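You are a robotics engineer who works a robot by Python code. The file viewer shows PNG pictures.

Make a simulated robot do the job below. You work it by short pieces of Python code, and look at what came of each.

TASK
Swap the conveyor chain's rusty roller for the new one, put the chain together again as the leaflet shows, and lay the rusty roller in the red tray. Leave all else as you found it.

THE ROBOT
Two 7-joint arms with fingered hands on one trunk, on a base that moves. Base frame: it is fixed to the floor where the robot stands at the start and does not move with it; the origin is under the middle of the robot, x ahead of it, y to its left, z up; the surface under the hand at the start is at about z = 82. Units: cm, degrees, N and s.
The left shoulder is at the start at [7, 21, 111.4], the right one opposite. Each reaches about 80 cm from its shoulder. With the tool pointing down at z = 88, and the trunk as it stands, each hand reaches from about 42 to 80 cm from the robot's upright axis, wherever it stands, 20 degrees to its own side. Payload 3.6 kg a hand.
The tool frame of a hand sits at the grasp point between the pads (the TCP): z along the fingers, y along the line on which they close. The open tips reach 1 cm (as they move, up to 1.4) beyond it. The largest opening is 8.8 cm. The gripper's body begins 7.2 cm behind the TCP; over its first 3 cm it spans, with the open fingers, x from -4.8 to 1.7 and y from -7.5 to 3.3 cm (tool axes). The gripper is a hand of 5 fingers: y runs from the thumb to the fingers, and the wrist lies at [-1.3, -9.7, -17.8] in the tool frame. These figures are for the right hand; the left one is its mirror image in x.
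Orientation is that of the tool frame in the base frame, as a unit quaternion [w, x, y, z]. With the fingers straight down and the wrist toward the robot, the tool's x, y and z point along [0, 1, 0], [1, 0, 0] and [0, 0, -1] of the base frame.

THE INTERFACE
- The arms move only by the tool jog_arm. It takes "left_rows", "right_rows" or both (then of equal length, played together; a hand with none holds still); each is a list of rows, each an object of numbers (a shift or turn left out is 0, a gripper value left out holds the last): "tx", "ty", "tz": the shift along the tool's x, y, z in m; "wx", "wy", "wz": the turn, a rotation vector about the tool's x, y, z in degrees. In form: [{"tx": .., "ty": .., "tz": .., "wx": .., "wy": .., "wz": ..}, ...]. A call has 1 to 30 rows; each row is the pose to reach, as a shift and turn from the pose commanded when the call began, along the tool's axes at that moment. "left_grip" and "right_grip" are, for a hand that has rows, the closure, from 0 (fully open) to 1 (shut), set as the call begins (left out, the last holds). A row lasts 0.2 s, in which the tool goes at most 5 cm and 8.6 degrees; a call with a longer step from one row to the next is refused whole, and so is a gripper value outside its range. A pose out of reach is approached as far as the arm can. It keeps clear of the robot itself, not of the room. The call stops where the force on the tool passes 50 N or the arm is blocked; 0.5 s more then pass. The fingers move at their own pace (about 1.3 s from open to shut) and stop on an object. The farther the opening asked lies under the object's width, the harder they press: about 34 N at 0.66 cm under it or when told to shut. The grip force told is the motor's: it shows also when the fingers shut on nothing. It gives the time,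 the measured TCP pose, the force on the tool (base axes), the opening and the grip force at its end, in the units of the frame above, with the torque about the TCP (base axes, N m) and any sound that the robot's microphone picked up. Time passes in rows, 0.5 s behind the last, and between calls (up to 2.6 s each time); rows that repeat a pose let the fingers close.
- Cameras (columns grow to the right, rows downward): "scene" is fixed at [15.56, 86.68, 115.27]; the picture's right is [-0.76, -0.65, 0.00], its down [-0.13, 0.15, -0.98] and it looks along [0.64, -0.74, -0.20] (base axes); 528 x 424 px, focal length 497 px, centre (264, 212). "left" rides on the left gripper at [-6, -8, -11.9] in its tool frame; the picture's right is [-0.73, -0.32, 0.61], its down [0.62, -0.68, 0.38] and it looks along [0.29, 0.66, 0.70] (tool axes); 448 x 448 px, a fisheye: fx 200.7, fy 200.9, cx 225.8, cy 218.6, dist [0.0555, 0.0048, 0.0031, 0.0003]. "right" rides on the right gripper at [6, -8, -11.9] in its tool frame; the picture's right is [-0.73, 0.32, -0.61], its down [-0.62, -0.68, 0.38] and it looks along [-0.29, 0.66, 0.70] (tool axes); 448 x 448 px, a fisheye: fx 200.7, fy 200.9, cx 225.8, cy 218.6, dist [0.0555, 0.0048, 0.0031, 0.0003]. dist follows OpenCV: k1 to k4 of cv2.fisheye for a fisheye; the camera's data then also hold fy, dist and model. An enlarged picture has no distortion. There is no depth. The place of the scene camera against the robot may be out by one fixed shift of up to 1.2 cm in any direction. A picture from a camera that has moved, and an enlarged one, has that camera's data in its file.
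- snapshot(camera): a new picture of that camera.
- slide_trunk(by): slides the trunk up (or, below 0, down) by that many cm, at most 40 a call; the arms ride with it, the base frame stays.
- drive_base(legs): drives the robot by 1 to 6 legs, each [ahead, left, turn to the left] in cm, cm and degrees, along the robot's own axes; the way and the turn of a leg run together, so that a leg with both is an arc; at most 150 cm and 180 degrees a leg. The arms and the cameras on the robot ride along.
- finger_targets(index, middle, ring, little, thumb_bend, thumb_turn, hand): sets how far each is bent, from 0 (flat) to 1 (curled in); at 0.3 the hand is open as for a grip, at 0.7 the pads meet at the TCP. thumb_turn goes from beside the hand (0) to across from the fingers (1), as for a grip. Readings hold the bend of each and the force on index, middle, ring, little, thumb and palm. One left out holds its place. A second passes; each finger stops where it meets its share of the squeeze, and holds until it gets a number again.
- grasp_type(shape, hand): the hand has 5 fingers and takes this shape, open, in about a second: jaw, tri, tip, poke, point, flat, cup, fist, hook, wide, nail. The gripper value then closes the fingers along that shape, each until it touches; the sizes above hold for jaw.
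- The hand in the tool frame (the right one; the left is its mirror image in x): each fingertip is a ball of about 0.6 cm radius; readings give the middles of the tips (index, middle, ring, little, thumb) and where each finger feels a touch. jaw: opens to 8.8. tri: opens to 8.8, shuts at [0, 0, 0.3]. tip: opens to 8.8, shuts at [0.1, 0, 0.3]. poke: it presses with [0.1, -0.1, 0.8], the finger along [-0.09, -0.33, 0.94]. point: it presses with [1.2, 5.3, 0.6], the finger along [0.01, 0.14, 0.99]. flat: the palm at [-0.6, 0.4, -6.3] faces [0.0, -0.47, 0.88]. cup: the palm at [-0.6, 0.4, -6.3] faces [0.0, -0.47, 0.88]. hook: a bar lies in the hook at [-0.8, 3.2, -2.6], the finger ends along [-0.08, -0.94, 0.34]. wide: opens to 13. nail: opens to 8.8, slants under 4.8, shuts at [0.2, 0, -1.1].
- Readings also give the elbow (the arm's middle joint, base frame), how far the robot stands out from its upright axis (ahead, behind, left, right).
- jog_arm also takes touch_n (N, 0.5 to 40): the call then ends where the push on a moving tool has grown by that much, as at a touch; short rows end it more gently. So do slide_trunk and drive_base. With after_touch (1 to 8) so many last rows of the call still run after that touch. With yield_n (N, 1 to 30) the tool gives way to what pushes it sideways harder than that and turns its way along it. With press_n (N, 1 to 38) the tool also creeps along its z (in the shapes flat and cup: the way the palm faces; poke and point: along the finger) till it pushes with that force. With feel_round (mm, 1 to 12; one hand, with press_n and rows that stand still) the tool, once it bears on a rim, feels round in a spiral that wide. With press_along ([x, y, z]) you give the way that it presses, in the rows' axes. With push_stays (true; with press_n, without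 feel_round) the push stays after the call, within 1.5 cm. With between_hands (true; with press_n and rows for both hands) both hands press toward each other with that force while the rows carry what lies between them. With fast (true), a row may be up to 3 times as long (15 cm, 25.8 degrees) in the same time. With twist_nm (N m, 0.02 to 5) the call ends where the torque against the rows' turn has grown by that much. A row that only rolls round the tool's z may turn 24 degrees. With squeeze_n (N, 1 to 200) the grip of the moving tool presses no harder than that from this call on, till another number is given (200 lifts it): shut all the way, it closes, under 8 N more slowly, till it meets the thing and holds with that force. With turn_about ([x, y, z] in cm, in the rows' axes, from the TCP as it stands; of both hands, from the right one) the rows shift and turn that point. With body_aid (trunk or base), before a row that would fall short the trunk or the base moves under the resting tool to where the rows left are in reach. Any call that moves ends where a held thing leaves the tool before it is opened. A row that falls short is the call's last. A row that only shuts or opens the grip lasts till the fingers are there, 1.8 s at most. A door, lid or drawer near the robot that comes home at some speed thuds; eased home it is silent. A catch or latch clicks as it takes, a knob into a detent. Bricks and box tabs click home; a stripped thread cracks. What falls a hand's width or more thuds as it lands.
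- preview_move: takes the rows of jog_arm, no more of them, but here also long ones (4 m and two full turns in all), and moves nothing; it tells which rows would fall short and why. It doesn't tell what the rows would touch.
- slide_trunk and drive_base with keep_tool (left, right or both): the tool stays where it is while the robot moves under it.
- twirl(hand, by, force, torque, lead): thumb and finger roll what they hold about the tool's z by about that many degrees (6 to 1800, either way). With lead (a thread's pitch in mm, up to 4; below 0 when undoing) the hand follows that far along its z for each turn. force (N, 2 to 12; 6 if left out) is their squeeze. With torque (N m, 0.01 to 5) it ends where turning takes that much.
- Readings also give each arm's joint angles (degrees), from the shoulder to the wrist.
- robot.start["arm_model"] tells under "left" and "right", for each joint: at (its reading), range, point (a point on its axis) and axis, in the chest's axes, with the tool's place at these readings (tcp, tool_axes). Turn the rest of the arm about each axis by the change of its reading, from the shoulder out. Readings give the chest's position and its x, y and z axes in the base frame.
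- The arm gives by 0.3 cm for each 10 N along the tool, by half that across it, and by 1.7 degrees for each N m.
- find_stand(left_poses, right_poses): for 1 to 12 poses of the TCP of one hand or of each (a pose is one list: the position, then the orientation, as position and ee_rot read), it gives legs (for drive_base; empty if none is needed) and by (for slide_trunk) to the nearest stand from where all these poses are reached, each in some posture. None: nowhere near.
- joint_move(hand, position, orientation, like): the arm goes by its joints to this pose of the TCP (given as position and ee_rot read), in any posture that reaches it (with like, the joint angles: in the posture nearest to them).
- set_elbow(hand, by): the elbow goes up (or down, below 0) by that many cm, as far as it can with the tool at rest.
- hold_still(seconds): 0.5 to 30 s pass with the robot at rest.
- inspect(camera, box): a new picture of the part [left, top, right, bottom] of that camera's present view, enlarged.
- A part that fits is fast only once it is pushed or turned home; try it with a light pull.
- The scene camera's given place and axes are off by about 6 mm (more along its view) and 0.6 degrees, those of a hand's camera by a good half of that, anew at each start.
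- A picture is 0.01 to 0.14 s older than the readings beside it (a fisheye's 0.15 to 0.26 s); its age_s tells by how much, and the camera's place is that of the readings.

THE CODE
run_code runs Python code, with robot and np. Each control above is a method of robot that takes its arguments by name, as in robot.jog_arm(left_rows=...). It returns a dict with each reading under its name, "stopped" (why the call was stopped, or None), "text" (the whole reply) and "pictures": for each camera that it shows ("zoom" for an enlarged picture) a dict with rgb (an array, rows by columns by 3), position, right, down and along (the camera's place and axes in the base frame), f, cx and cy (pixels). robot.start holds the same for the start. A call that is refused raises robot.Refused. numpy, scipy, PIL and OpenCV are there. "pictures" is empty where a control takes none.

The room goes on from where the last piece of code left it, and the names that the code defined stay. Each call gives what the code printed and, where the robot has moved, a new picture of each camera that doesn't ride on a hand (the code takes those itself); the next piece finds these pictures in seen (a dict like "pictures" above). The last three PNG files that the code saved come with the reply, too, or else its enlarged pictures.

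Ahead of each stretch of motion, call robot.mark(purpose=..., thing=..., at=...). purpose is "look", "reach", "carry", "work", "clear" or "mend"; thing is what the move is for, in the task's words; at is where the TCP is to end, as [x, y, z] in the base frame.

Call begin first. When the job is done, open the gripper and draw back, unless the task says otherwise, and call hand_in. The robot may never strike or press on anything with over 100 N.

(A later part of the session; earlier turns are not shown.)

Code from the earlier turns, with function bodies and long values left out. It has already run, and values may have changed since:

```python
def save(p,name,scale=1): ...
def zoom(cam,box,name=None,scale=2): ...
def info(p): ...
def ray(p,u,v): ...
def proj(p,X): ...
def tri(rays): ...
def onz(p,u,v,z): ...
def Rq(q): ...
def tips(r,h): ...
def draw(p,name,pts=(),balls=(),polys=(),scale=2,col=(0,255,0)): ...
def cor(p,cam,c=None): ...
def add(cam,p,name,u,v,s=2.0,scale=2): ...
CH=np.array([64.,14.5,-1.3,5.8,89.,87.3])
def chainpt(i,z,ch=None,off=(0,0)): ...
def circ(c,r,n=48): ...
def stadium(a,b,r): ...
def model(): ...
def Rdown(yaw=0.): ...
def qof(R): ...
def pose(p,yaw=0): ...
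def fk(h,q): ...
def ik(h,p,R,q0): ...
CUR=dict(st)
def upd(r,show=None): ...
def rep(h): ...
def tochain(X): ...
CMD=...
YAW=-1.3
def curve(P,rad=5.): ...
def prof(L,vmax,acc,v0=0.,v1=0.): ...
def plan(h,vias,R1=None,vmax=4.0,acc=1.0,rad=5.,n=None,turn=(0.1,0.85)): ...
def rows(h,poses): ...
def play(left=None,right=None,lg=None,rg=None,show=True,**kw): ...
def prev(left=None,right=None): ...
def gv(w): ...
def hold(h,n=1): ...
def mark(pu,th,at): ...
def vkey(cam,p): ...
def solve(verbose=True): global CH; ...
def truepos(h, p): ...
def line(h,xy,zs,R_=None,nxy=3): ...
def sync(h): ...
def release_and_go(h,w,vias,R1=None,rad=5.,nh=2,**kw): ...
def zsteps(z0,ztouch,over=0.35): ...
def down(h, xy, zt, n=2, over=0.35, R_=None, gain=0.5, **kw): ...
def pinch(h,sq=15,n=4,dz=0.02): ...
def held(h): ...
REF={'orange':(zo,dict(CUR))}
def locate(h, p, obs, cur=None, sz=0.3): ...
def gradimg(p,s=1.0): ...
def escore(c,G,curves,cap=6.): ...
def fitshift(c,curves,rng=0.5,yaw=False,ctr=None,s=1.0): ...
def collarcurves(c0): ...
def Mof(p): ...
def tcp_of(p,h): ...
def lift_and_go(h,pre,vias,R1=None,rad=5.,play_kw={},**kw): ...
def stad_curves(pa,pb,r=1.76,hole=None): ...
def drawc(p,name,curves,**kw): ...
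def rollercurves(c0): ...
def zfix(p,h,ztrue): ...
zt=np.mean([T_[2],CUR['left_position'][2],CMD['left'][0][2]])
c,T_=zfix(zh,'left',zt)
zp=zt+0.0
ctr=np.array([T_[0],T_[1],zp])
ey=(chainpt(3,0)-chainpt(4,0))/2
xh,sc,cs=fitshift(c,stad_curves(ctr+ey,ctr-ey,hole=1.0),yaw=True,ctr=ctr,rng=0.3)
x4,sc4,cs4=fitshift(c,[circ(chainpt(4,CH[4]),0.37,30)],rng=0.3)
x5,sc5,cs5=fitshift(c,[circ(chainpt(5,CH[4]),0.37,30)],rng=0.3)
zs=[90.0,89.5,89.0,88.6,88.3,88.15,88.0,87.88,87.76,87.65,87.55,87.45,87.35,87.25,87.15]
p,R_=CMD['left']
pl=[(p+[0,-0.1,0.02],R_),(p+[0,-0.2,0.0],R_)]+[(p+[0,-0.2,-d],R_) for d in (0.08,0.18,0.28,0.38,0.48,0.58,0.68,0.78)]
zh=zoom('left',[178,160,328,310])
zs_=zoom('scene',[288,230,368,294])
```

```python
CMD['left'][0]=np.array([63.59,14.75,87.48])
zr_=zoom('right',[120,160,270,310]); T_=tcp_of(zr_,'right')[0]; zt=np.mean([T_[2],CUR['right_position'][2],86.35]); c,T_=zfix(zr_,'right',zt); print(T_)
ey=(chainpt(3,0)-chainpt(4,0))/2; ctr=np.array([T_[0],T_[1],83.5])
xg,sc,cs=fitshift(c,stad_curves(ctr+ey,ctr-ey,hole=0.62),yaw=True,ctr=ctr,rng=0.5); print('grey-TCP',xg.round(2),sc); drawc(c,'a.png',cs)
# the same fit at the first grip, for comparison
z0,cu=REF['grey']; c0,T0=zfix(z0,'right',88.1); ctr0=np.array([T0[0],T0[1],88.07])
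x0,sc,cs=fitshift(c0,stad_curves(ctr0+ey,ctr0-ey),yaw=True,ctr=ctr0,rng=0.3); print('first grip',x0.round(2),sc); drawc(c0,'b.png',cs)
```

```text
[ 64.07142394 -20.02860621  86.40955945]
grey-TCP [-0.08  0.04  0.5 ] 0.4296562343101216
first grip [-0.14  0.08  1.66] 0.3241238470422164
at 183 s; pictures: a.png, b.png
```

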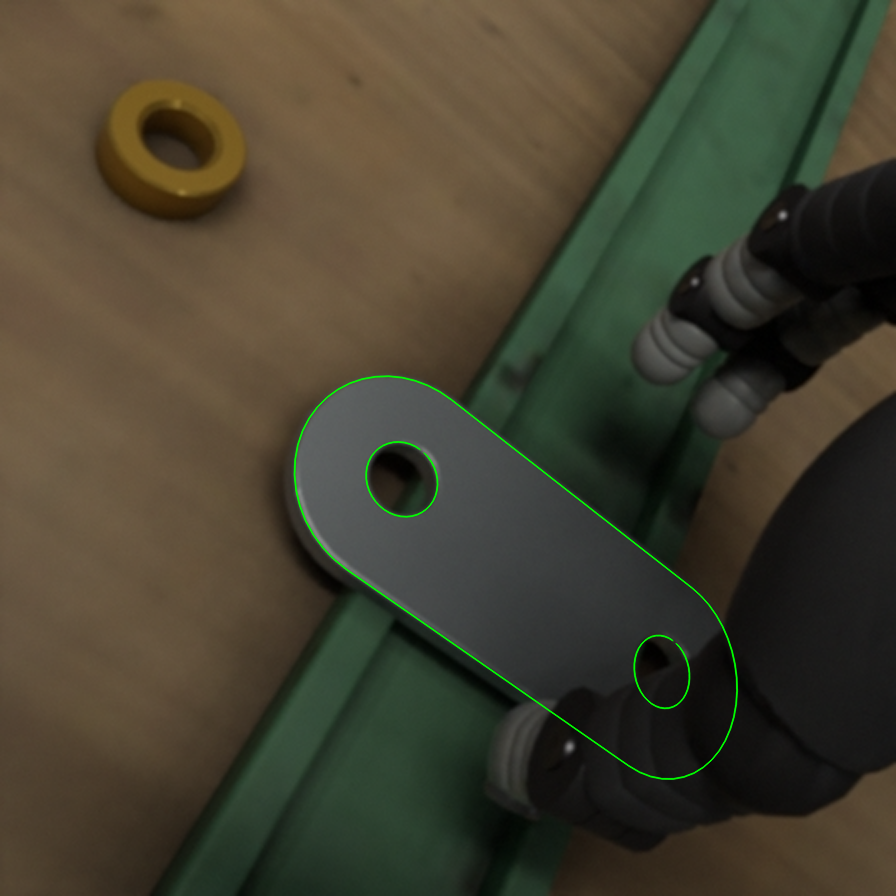

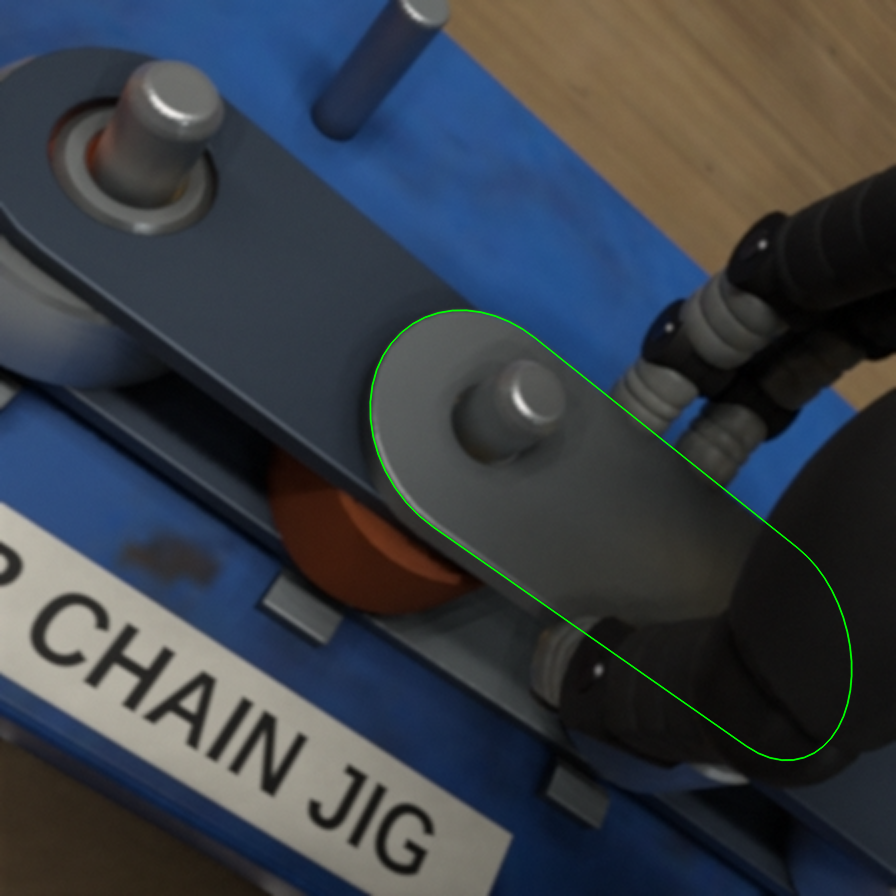

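```python
p,R_=CMD['left']
mark('clear','middle inner plate',[p[0],p[1],92])
r=play(left=[(p,R_)]*2+[(p+[0,0,d],R_) for d in (0.6,2.0,3.8)],lg=gv(5.2),show=False)
to=np.array([65.5,49.75,86.6])
pl=plan('left',[[p[0],p[1],94.5],[to[0],to[1],93],to],Rdown(YAW),rad=[(2.5,5),(7,5)])
q,Rr=CMD['right']
pr=line('right',q[:2]+[-0.03,0.02],[86.1,85.7,85.2,84.7,84.25,83.9,83.65,83.5,83.45])
mark('reach','grey outer plate',[q[0],q[1],83.55])
r=play(left=pl,right=pr,lg=0)
r=pinch('right',14,dz=0)
zh=zoom('right',[120,160,270,310]); save(zh,'b.png',2); REF['grey2']=(zh,dict(CUR))
if held('right') and abs(CUR['right_position'][2]-83.58)<0.25:
    p=CMD['right'][0]; t=chainpt(4.5,90.6,off=(0.03,0.03))
    mark('carry','grey outer plate',chainpt(4.5,88.1))
    r=lift_and_go('right',(0.3,1.0),[[p[0],p[1],93.5],[t[0],t[1],94.5],t],Rdown(YAW),rad=[(7,7),(6,3.6)],vmax=3.8,acc=0.9)
    zh=zoom('right',[120,160,270,310]); save(zh,'a.png',2)
    zs_=zoom('scene',[305,215,385,279]); save(zs_,'c.png',2)
```

```text
t=189.4 left pos [65.53, 49.72, 86.62] rot [ 0.08  0.08 -1.3 ] F [-0.1, -0.5, 0.5] M [-0.05, -0.02, 0.02] w 8.17 g 0.2 ff [0.1, 0.1, 0.0, 0.1, 0.1, 0.0]
   tips [[-0.62, 4.8, 0.3], [0.62, 5.07, 0.29], [2.05, -0.59, -4.67], [3.14, -0.68, -5.26], [-0.04, -4.94, 0.12]] q [-44.7, 104.7, 22.2, 88.7, 97.6, -30.3, 6.3]
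   meas-cmd [ 0.03 -0.03  0.02]
t=189.4 right pos [64.02, -20.06, 83.56] rot [ 0.    0.   -0.97] F [0.4, 0.3, 0.0] M [-0.01, 0.02, 0.0] w 5.63 g 0.0 ff [0.0, 0.0, 0.1, 0.0, 0.1, 0.0]
   tips [[0.8, 3.36, 0.33], [-0.72, 3.43, 0.29], [-2.1, -0.61, -4.58], [-3.13, -0.65, -5.2], [0.0, -3.57, 0.17]] q [99.6, 53.9, -120.4, 119.8, 43.1, -58.4, 85.6]
   meas-cmd [ 0.   -0.11  0.11]
t=191.6 right pos [64.03, -20.06, 83.56] rot [ 0.    0.   -0.97] F [0.2, 0.4, -0.5] M [-0.01, -0.01, 0.03] w 2.87 g 14.5 ff [6.3, 6.5, 0.1, 0.0, 12.6, 0.0]
   tips [[0.77, 1.97, 0.41], [-0.77, 1.99, 0.31], [-2.09, -0.64, -5.25], [-2.98, -0.63, -5.72], [0.01, -2.34, 0.19]] q [99.6, 53.9, -120.4, 119.8, 43.0, -58.4, 85.6]
   meas-cmd [ 0.01 -0.11  0.11]
t=195.5 right pos [63.13, 9.22, 90.43] rot [-0.16  0.   -0.97] F [0.1, 0.6, -1.2] M [0.02, 0.0, 0.01] w 2.79 g 13.2 ff [6.8, 6.1, 0.1, 0.0, 13.0, 0.0]
   tips [[0.81, 1.88, 0.28], [-0.77, 1.99, 0.31], [-2.18, -0.38, -5.49], [-3.05, -0.52, -6.0], [0.01, -2.34, 0.19]] q [110.4, 0.4, -115.1, 97.2, 69.0, -68.9, 105.3]
   meas-cmd [-0.32  0.1  -0.17]
at 196 s; pictures: scene, b.png, a.png, c.png
```

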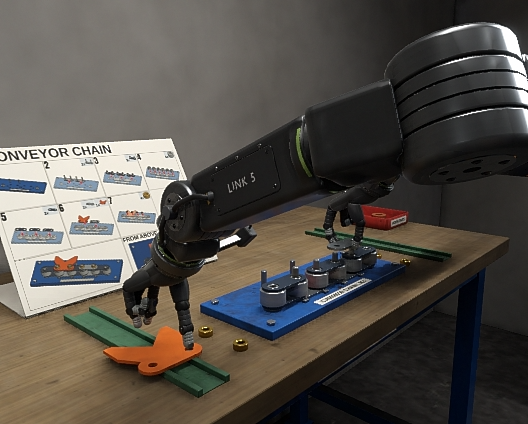

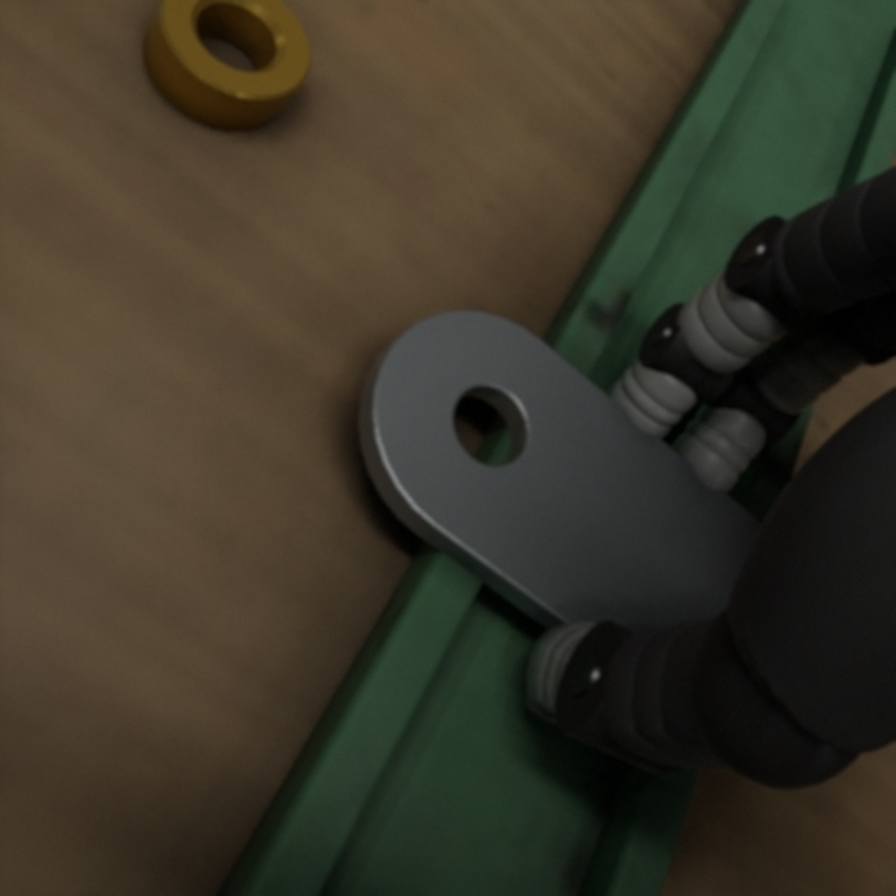

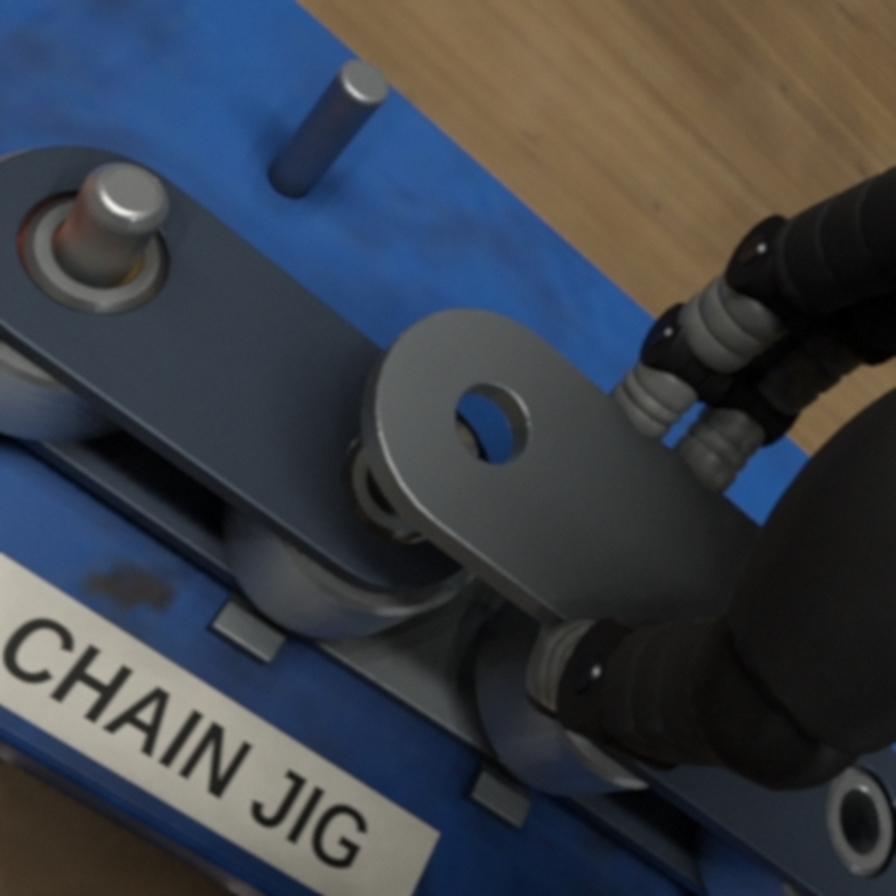

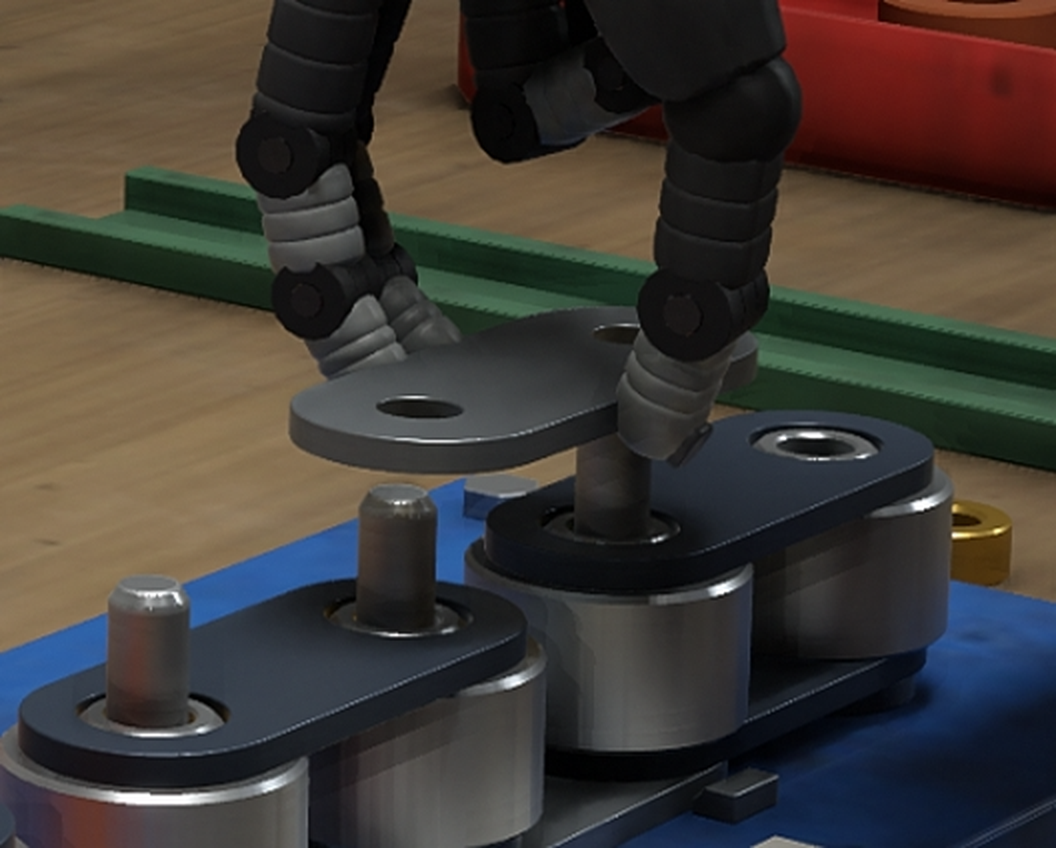

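```python
def pinfit(c,i,rng=0.35,z=None): 
    x,sc,cs=fitshift(c,[circ(chainpt(i,CH[4] if z is None else z),0.37,30)],rng=rng); return x,sc,cs
def scene_off(cs_,X,zr,r,rng=0.45):
    # sideways and vertical place of a level circle in the scene picture; X guess
    G=gradimg(cs_,1.0); d=np.array(X)-cs_['position']; side=np.array([d[1],-d[0],0]); side/=np.linalg.norm(side)
    best=max((escore(cs_,G,[circ(np.array(X)+a*side+[0,0,b],r,40)]),a,b) for a in np.arange(-rng,rng,0.015) for b in np.arange(-zr,zr,0.015))
    return best[1],best[2],side,circ(np.array(X)+best[1]*side+[0,0,best[2]],r,40)
T_=tcp_of(zh,'right')[0]; print(T_,CUR['right_position'],CMD['right'][0]); zt=np.mean([T_[2],CUR['right_position'][2],90.55]); c,T_=zfix(zh,'right',zt)
ctr=np.array([T_[0],T_[1],zt-0.05])
xh,sc,cs=fitshift(c,stad_curves(ctr+ey,ctr-ey,hole=0.62),yaw=True,ctr=ctr,rng=0.3); print('in hand',xh.round(2),sc)
x3,s3,cs3=pinfit(c,3); x6,s6,cs6=fitshift(c,[circ(chainpt(6,CH[5]),0.62,30),circ(chainpt(6,CH[5]),0.92,30)],rng=0.35); print(x3.round(2),s3,x6.round(2),s6)
drawc(c,'a.png',cs+cs3+cs6)
for xx in (x3,x6): print('target-held',(chainpt(4.5,0)[:2]+xx-T_[:2]-xh[:2]).round(2))
S=cor(zs_,'scene')
a1,b1,side,c1=scene_off(S,chainpt(4,zt-0.05),0.3,0.62); a0,b0,_,c0_=scene_off(S,chainpt(4,CH[4]),0.15,0.37,0.2)
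print('scene hole',a1,b1,'pin',a0,b0,side.round(2)); drawc(S,'b.png',[c1,c0_])
```

```text
[63.24489273  9.10081335 90.60984483] [63.13, 9.22, 90.43] [63.45214314  9.11691621 90.6       ]
in hand [-0.19  0.04 -0.47] 0.30472809533748535
[-0.26 -0.11] 0.5668296369986777 [-0.22  0.52] 0.6244934908293449
target-held [ 0.1  -0.17]
target-held [0.14 0.47]
scene hole 0.3450000000000007 0.030000000000000304 pin 0.10000000000000026 0.014999999999999847 [-0.84 -0.54  0.  ]
at 196 s; pictures: a.png, b.png
```

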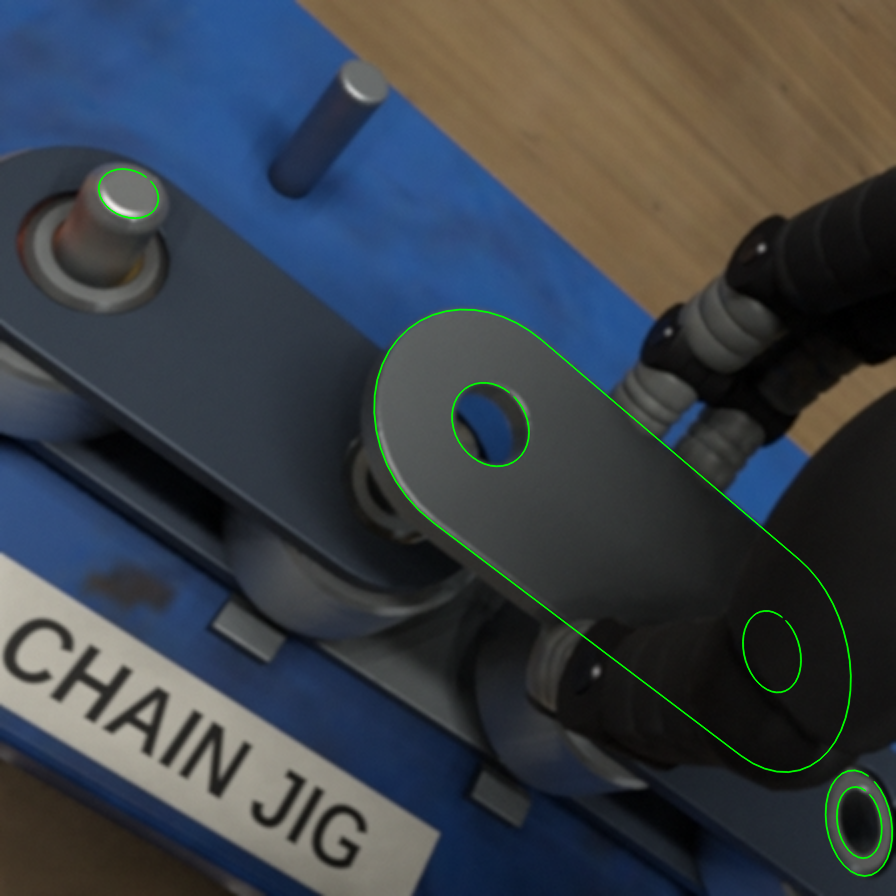

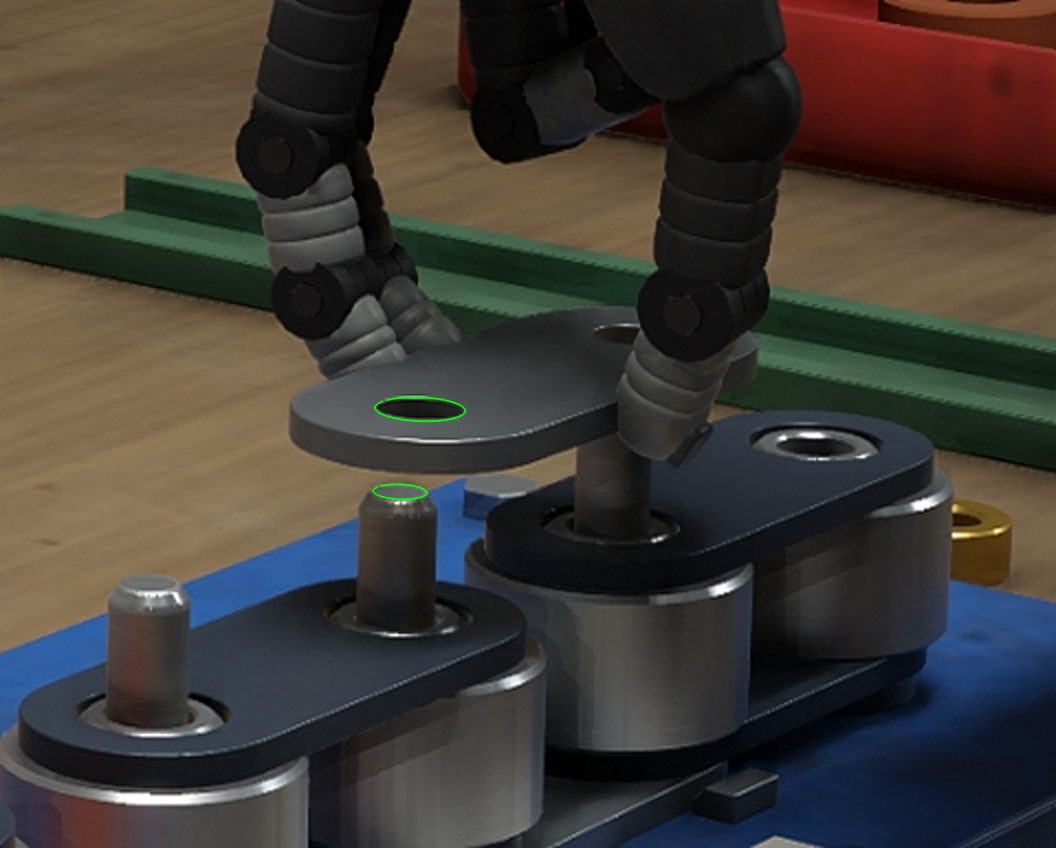

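```python
p,R_=CMD['right']
zs=[90.4,90.2,90.0,89.85,89.7,89.55,89.35,89.1,88.8,88.5,88.3,88.15,88.05,87.95,87.85,87.75,87.65]
r=play(right=line('right',p[:2]+[0.25,0.02],zs,nxy=2),touch_n=6)
zh=zoom('right',[120,160,270,310]); save(zh,'a.png',2)
zs_=zoom('scene',[305,222,385,286]); save(zs_,'b.png',2)
```

```text
STOPPED: stopped in row 17 (right hand): the force on the tool changed by as much as was asked; the commanded pose now lies on the row's line, as far along as the tool got
  resync right wanted [63.7   9.14 87.65]
t=202.2 right pos [63.42, 9.18, 88.01] rot [-0.16  0.   -0.97] F [-0.3, -0.5, 1.2] M [0.02, 0.0, 0.01] w 2.8 g 14.1 ff [7.2, 7.1, 0.0, 0.0, 14.4, 0.0]
   tips [[0.85, 2.04, 0.29], [-0.77, 1.99, 0.31], [-2.18, -0.38, -5.49], [-3.05, -0.52, -6.0], [0.01, -2.34, 0.19]] q [108.0, -0.8, -117.5, 96.0, 66.4, -67.2, 107.1]
   meas-cmd [-0.28  0.04  0.  ]
at 203 s; pictures: scene, a.png, b.png
```

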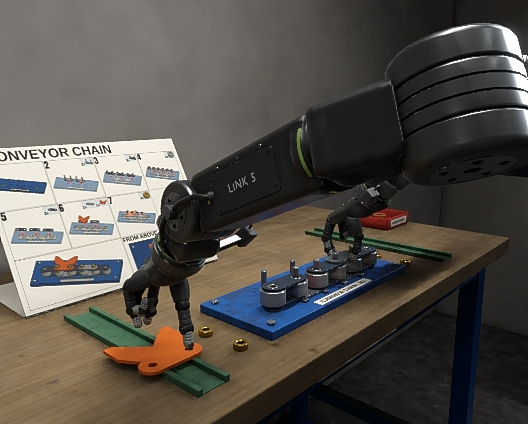

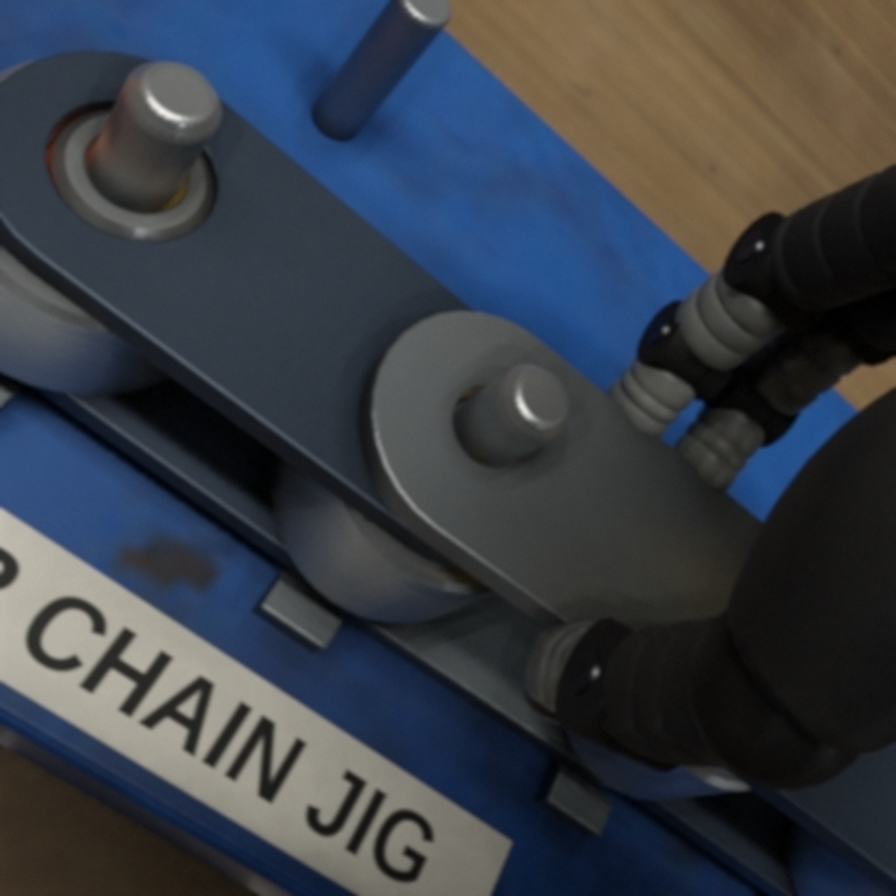

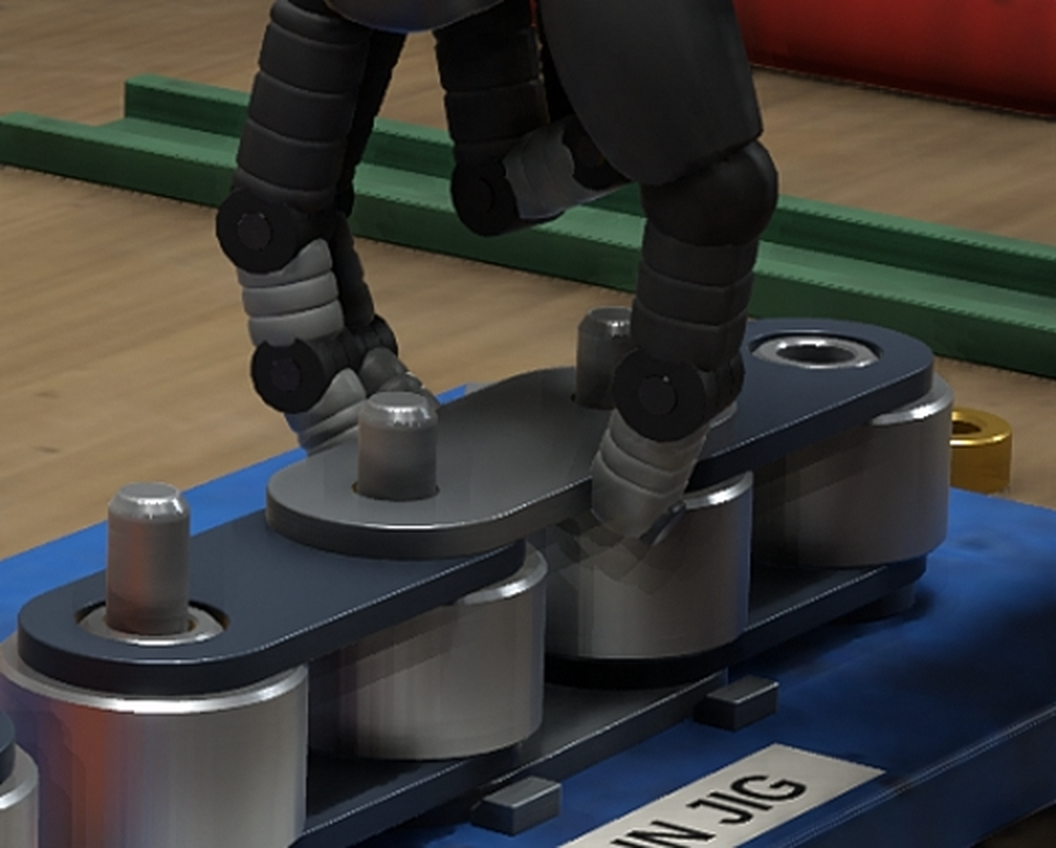

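```python
def orange_curves(ctr,yaw=0.):
    # ctr: middle between the holes, on the top face
    a=np.radians(CH[2]+yaw); ex=np.array([np.cos(a),np.sin(a),0]); ey_=np.array([-np.sin(a),np.cos(a),0])
    P=lambda u,v: np.array(ctr)+u*ex+v*ey_
    seg=lambda p,q,n=25: np.linspace(P(*p),P(*q),n)
    t=np.radians(np.linspace(0,180,30))
    return [seg((4.23,0),(8.27,-4.05)),seg((8.27,-4.05),(8.25,-5.2),8),seg((8.25,-5.2),(4.57,-5.22)),seg((4.23,0),(6.8,2.6),14),
            np.array([P(1.76*np.cos(x),-2.895-1.76*np.sin(x)) for x in t]),seg((-1.76,-2.9),(-1.76,-0.6),14),circ(P(0,-2.895),0.62,40),circ(P(0,2.895),0.62,40)]
zo=zoom('left',[170,160,340,330]); T_=tcp_of(zo,'left')[0]; zt=np.mean([T_[2],86.62,86.6]); c,T_=zfix(zo,'left',zt); print(T_)
ctr=np.array([T_[0]-1.6,T_[1],83.5]); xo,sc,cs=fitshift(c,orange_curves(ctr),yaw=True,ctr=ctr,rng=0.5); print('orange-TCP',(xo+[-1.6,0,0]).round(2),sc); drawc(c,'a.png',cs)
z0,cu=REF['orange']; c0,T0=zfix(z0,'left',88.12); ctr0=np.array([T0[0]-1.6,T0[1],88.07])
x0,sc,cs=fitshift(c0,orange_curves(ctr0),yaw=True,ctr=ctr0,rng=0.4); print('first grip',(x0+[-1.6,0,0]).round(2),sc); drawc(c0,'b.png',cs)
```

```text
[65.59160868 49.71083327 86.6560945 ]
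orange-TCP [-1.64  0.17 -0.73] 0.5751641029399097
first grip [-1.69  0.07 -0.27] 0.4631182341657139
at 205 s; pictures: a.png, b.png
```

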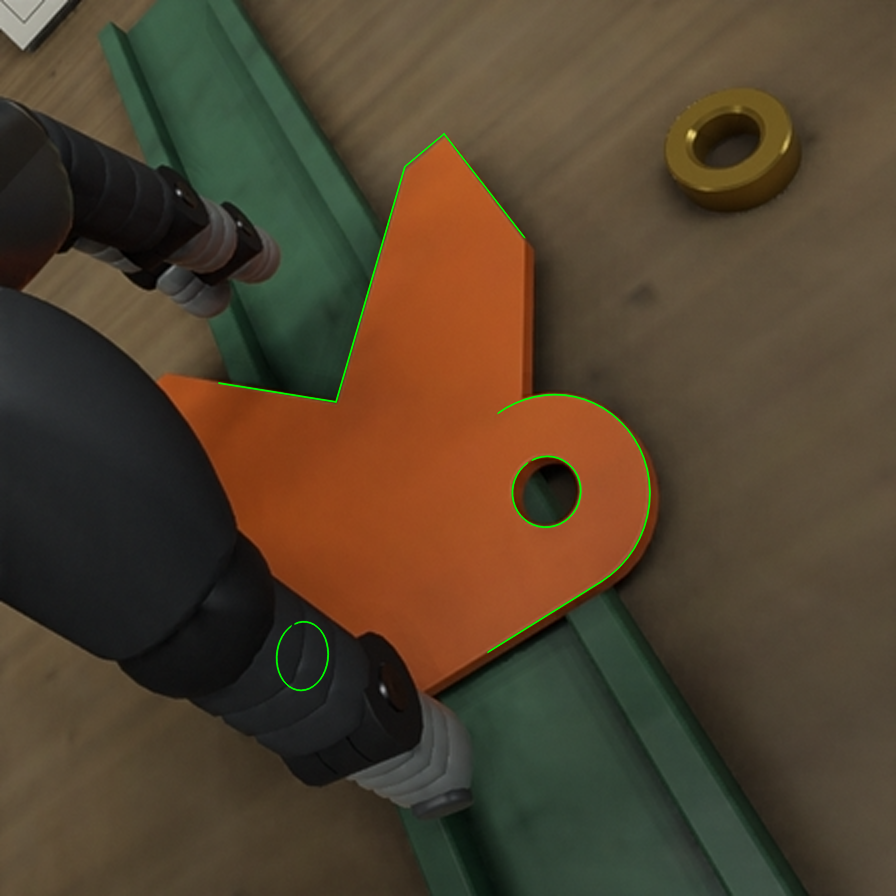

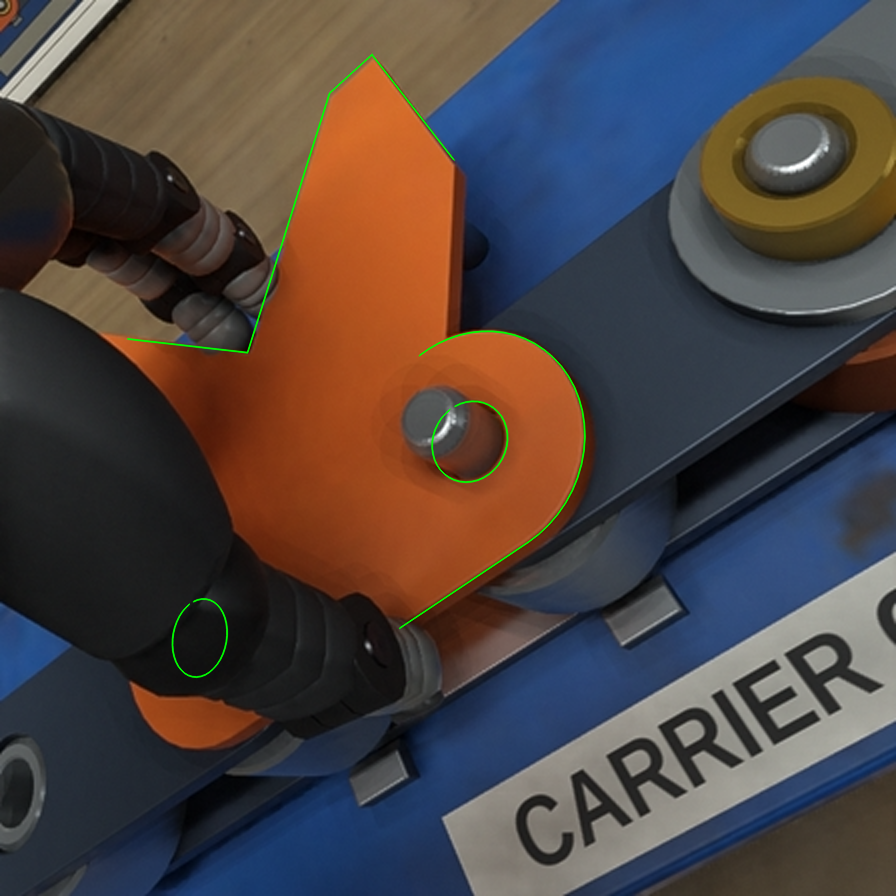

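```python
CMD['right'][0]=np.array([63.45,9.16,88.03])
p,R_=CMD['right']
mark('clear','grey outer plate',[p[0],p[1],92])
r=play(right=[(p,R_)]*2+[(p+[0,0,d],R_) for d in (0.6,2.0,3.6)],rg=gv(5.0),show=False)
t4=np.array([67.0,-11.0,85.0])
pr=plan('right',[[p[0],p[1],94.5],[t4[0],t4[1],93],t4],Rdown(YAW),rad=[(2.5,5),(7,5)])
q,Rl=CMD['left']
pl=line('left',q[:2]+[0.04,0.07],[86.3,85.8,85.2,84.7,84.25,83.9,83.68,83.55,83.52],R_=Rdown(YAW-0.4))
mark('reach','orange carrier plate',[q[0],q[1],83.55])
r=play(left=pl,right=pr,rg=gv(3.5))
r=pinch('left',16,dz=0)
zo=zoom('left',[170,160,340,330]); save(zo,'b.png',2); REF['orange2']=(zo,dict(CUR))
if held('left') and abs(CUR['left_position'][2]-83.56)<0.25:
    p=CMD['left'][0]; t=chainpt(2.5,90.6,off=(1.62,-0.12))
    mark('carry','orange carrier plate',[t[0],t[1],88.1])
    r=lift_and_go('left',(0.3,1.0),[[p[0],p[1],93.5],[t[0],t[1],94.5],t],Rdown(YAW),rad=[(7,7),(6,3.6)],vmax=3.5,acc=0.8)
    zo=zoom('left',[170,160,340,330]); save(zo,'a.png',2)
    zs_=zoom('scene',[245,225,333,296]); save(zs_,'c.png',2)
```

```text
t=210.2 left pos [65.69, 49.73, 83.45] rot [ 0.    0.16 -1.78] F [-0.6, 0.2, 0.3] M [-0.01, -0.02, 0.0] w 8.17 g 0.1 ff [0.0, 0.1, 0.0, 0.0, 0.1, 0.0]
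   tips [[-0.62, 4.8, 0.3], [0.62, 5.07, 0.29], [2.05, -0.59, -4.67], [3.14, -0.68, -5.26], [-0.04, -4.94, 0.12]] q [-51.6, 106.7, 23.2, 86.6, 100.9, -24.7, 4.1]
   meas-cmd [ 0.15 -0.09 -0.07]
t=210.2 right pos [67.15, -11.12, 84.96] rot [-0.16  0.16 -0.97] F [-1.0, 0.8, 0.8] M [-0.02, -0.01, 0.0] w 3.6 g 0.1 ff [0.0, 0.1, 0.0, 0.0, 0.0, 0.0]
   tips [[0.68, 2.37, 0.28], [-0.77, 2.33, 0.26], [-2.09, -0.56, -4.58], [-3.12, -0.7, -5.15], [-0.02, -2.52, 0.2]] q [107.4, 32.5, -126.4, 110.7, 51.9, -56.7, 96.6]
   meas-cmd [ 0.15 -0.12 -0.04]
t=212.2 left pos [65.66, 49.75, 83.44] rot [ 0.    0.16 -1.78] F [0.5, 0.1, 0.7] M [0.0, 0.05, 0.02] w 7.02 g 15.5 ff [6.0, 6.6, 0.0, 0.0, 12.6, 0.0]
   tips [[-0.54, 4.06, 0.37], [0.77, 3.37, 0.28], [2.09, -0.56, -5.1], [2.99, -0.61, -5.58], [0.02, -3.81, 0.36]] q [-51.6, 106.7, 23.2, 86.6, 100.9, -24.8, 4.0]
   meas-cmd [ 0.12 -0.07 -0.08]
t=216.4 left pos [65.46, 20.33, 90.51] rot [ 0.08  0.4  -1.05] F [-0.2, 0.8, -3.2] M [0.0, 0.03, 0.01] w 6.92 g 15.6 ff [8.6, 9.2, 0.1, 0.0, 12.4, 0.0]
   tips [[-0.7, 4.05, 0.4], [0.77, 3.37, 0.28], [2.1, -0.37, -5.55], [3.14, -0.44, -6.0], [0.06, -3.73, 0.31]] q [-50.0, 135.6, 35.9, 119.5, 60.3, -44.7, 85.4]
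   meas-cmd [ 0.18 -0.18 -0.09]
at 216 s; pictures: scene, b.png, a.png, c.png
```

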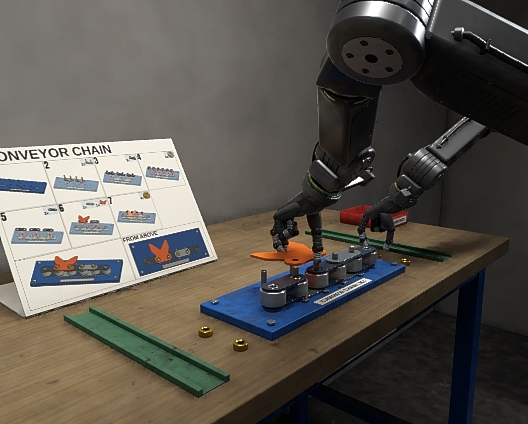

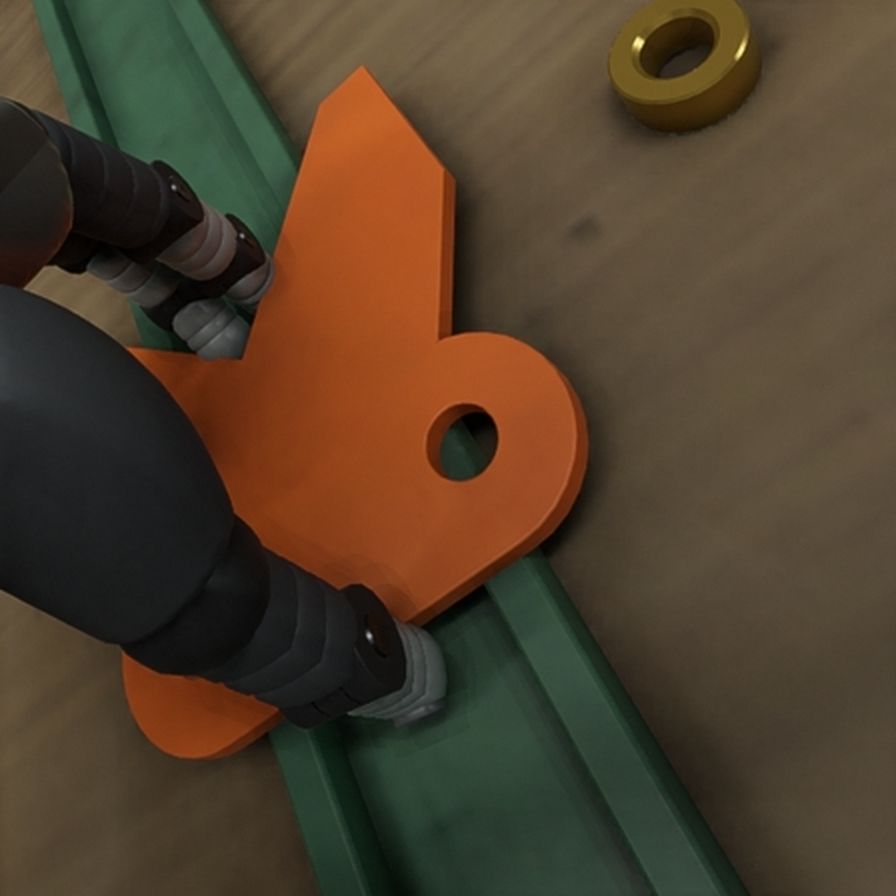

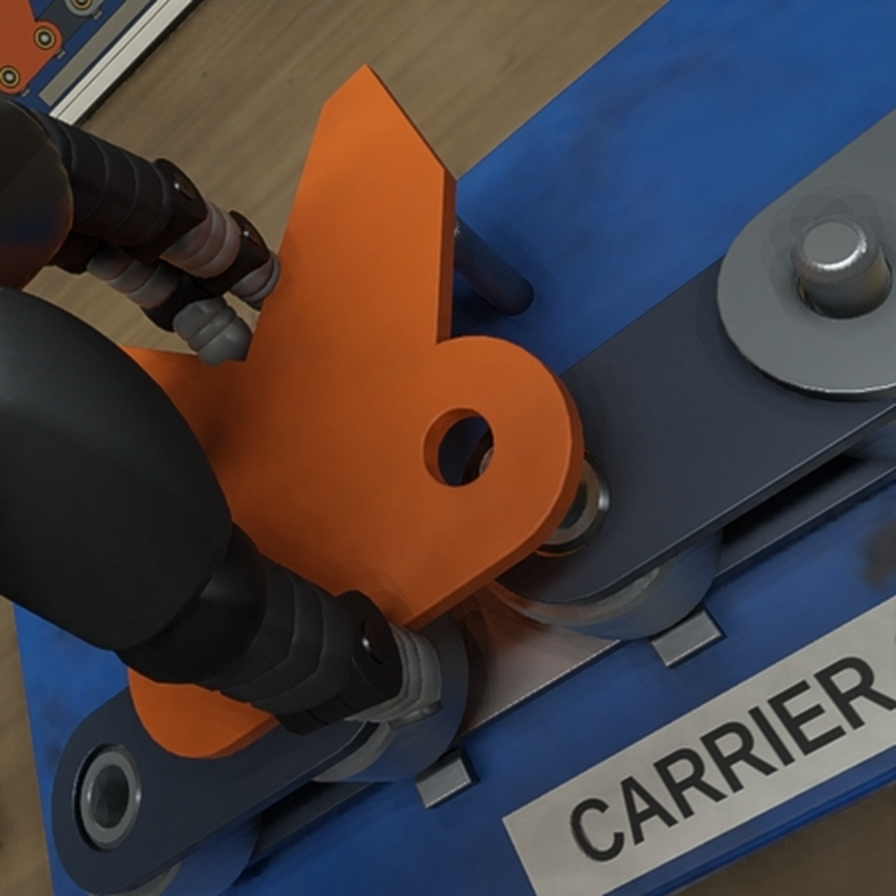

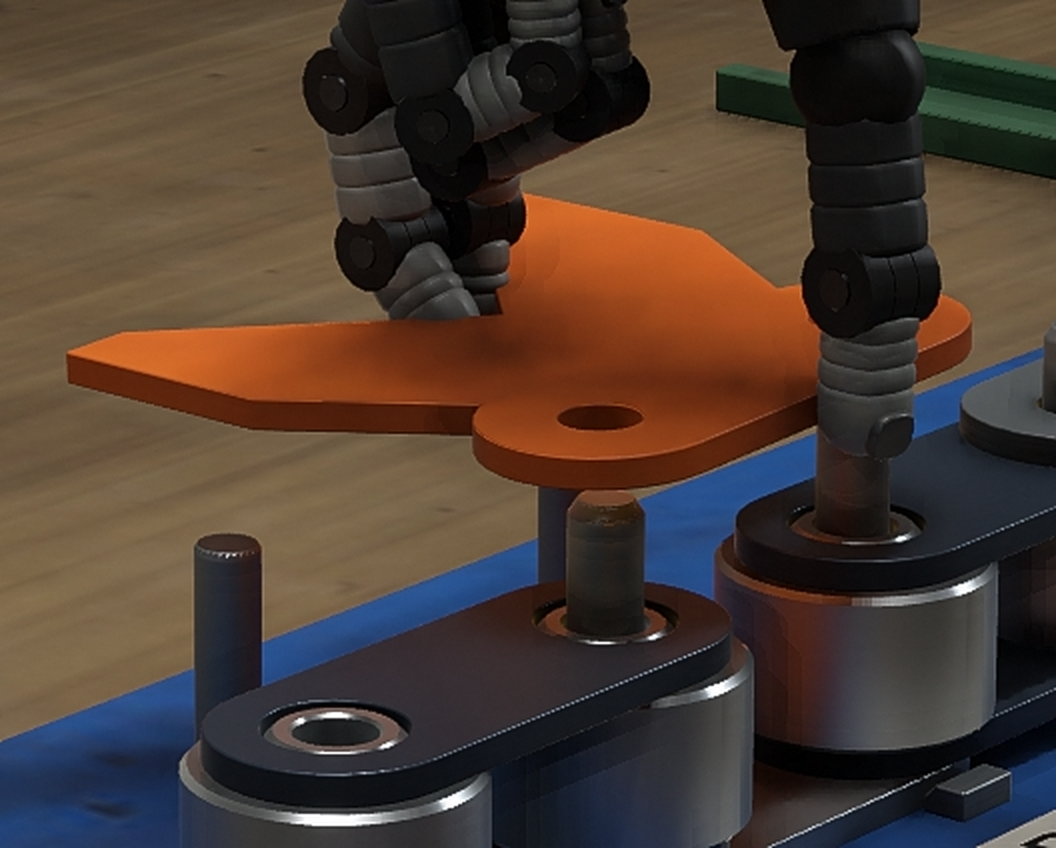

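```python
T_=tcp_of(zo,'left')[0]; print(T_,CUR['left_position'],CMD['left'][0]); zt=np.mean([T_[2],CUR['left_position'][2],90.6]); c,T_=zfix(zo,'left',zt)
def statics(c):
    x4,s4,cs4=pinfit(c,4); x1,s1,cs1=fitshift(c,[circ(chainpt(1,CH[5]),0.62,30),circ(chainpt(1,CH[5]),0.92,30)],rng=0.35)
    return x4,x1,cs4+cs1
x4,x1,css=statics(c); print('p4,b1',x4.round(2),x1.round(2))
ctr=np.array([T_[0]-1.6,T_[1],zt]); xo,sc,cs=fitshift(c,orange_curves(ctr),yaw=True,ctr=ctr,rng=0.4); print('orange',xo.round(2),sc); drawc(c,'a.png',cs+css)
sh=(x4*2+x1)/3
d_now=chainpt(2.5,0)[:2]+sh-(ctr[:2]+xo[:2]); print('target-held',d_now.round(2),'yaw',xo[2].round(2))
# the same measure on the picture with the plate seated
z0,cu=REF['orange']; c0,T0=zfix(z0,'left',88.12); ctr0=np.array([T0[0]-1.6,T0[1],88.07])
x0,sc,cs=fitshift(c0,orange_curves(ctr0),yaw=True,ctr=ctr0,rng=0.4); x30,_,_=pinfit(c0,3); x40,_,_=pinfit(c0,4)
print('seated: p3,p4',x30.round(2),x40.round(2),'target-held',(chainpt(2.5,0)[:2]+x30-(ctr0[:2]+x0[:2])).round(2),'yaw',x0[2].round(2))
S=cor(zs_,'scene')
a1,b1,side,c1=scene_off(S,chainpt(2,zt),0.4,0.62); a0,b0,_,c0_=scene_off(S,chainpt(2,CH[4]),0.15,0.37,0.2)
print('scene hole',round(a1,2),round(b1,2),'pin',round(a0,2),round(b0,2),side.round(2)); drawc(S,'b.png',[c1,c0_]+orange_curves(chainpt(2.5,zt)))
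```

```text
[65.48599307 20.50151609 90.73188626] [65.46, 20.33, 90.51] [65.28213579 20.51092683 90.6       ]
p4,b1 [-0.09  0.07] [-0.   -0.26]
orange [-0.11  0.25  0.07] 0.46343752673883803
target-held [-0.18 -0.13] yaw 0.07
seated: p3,p4 [-0.1  -0.06] [-0.11  0.03] target-held [-0.03 -0.02] yaw -0.27
scene hole -0.1 -0.13 pin -0.0 0.03 [-0.8 -0.6  0. ]
at 216 s; pictures: a.png, b.png
```

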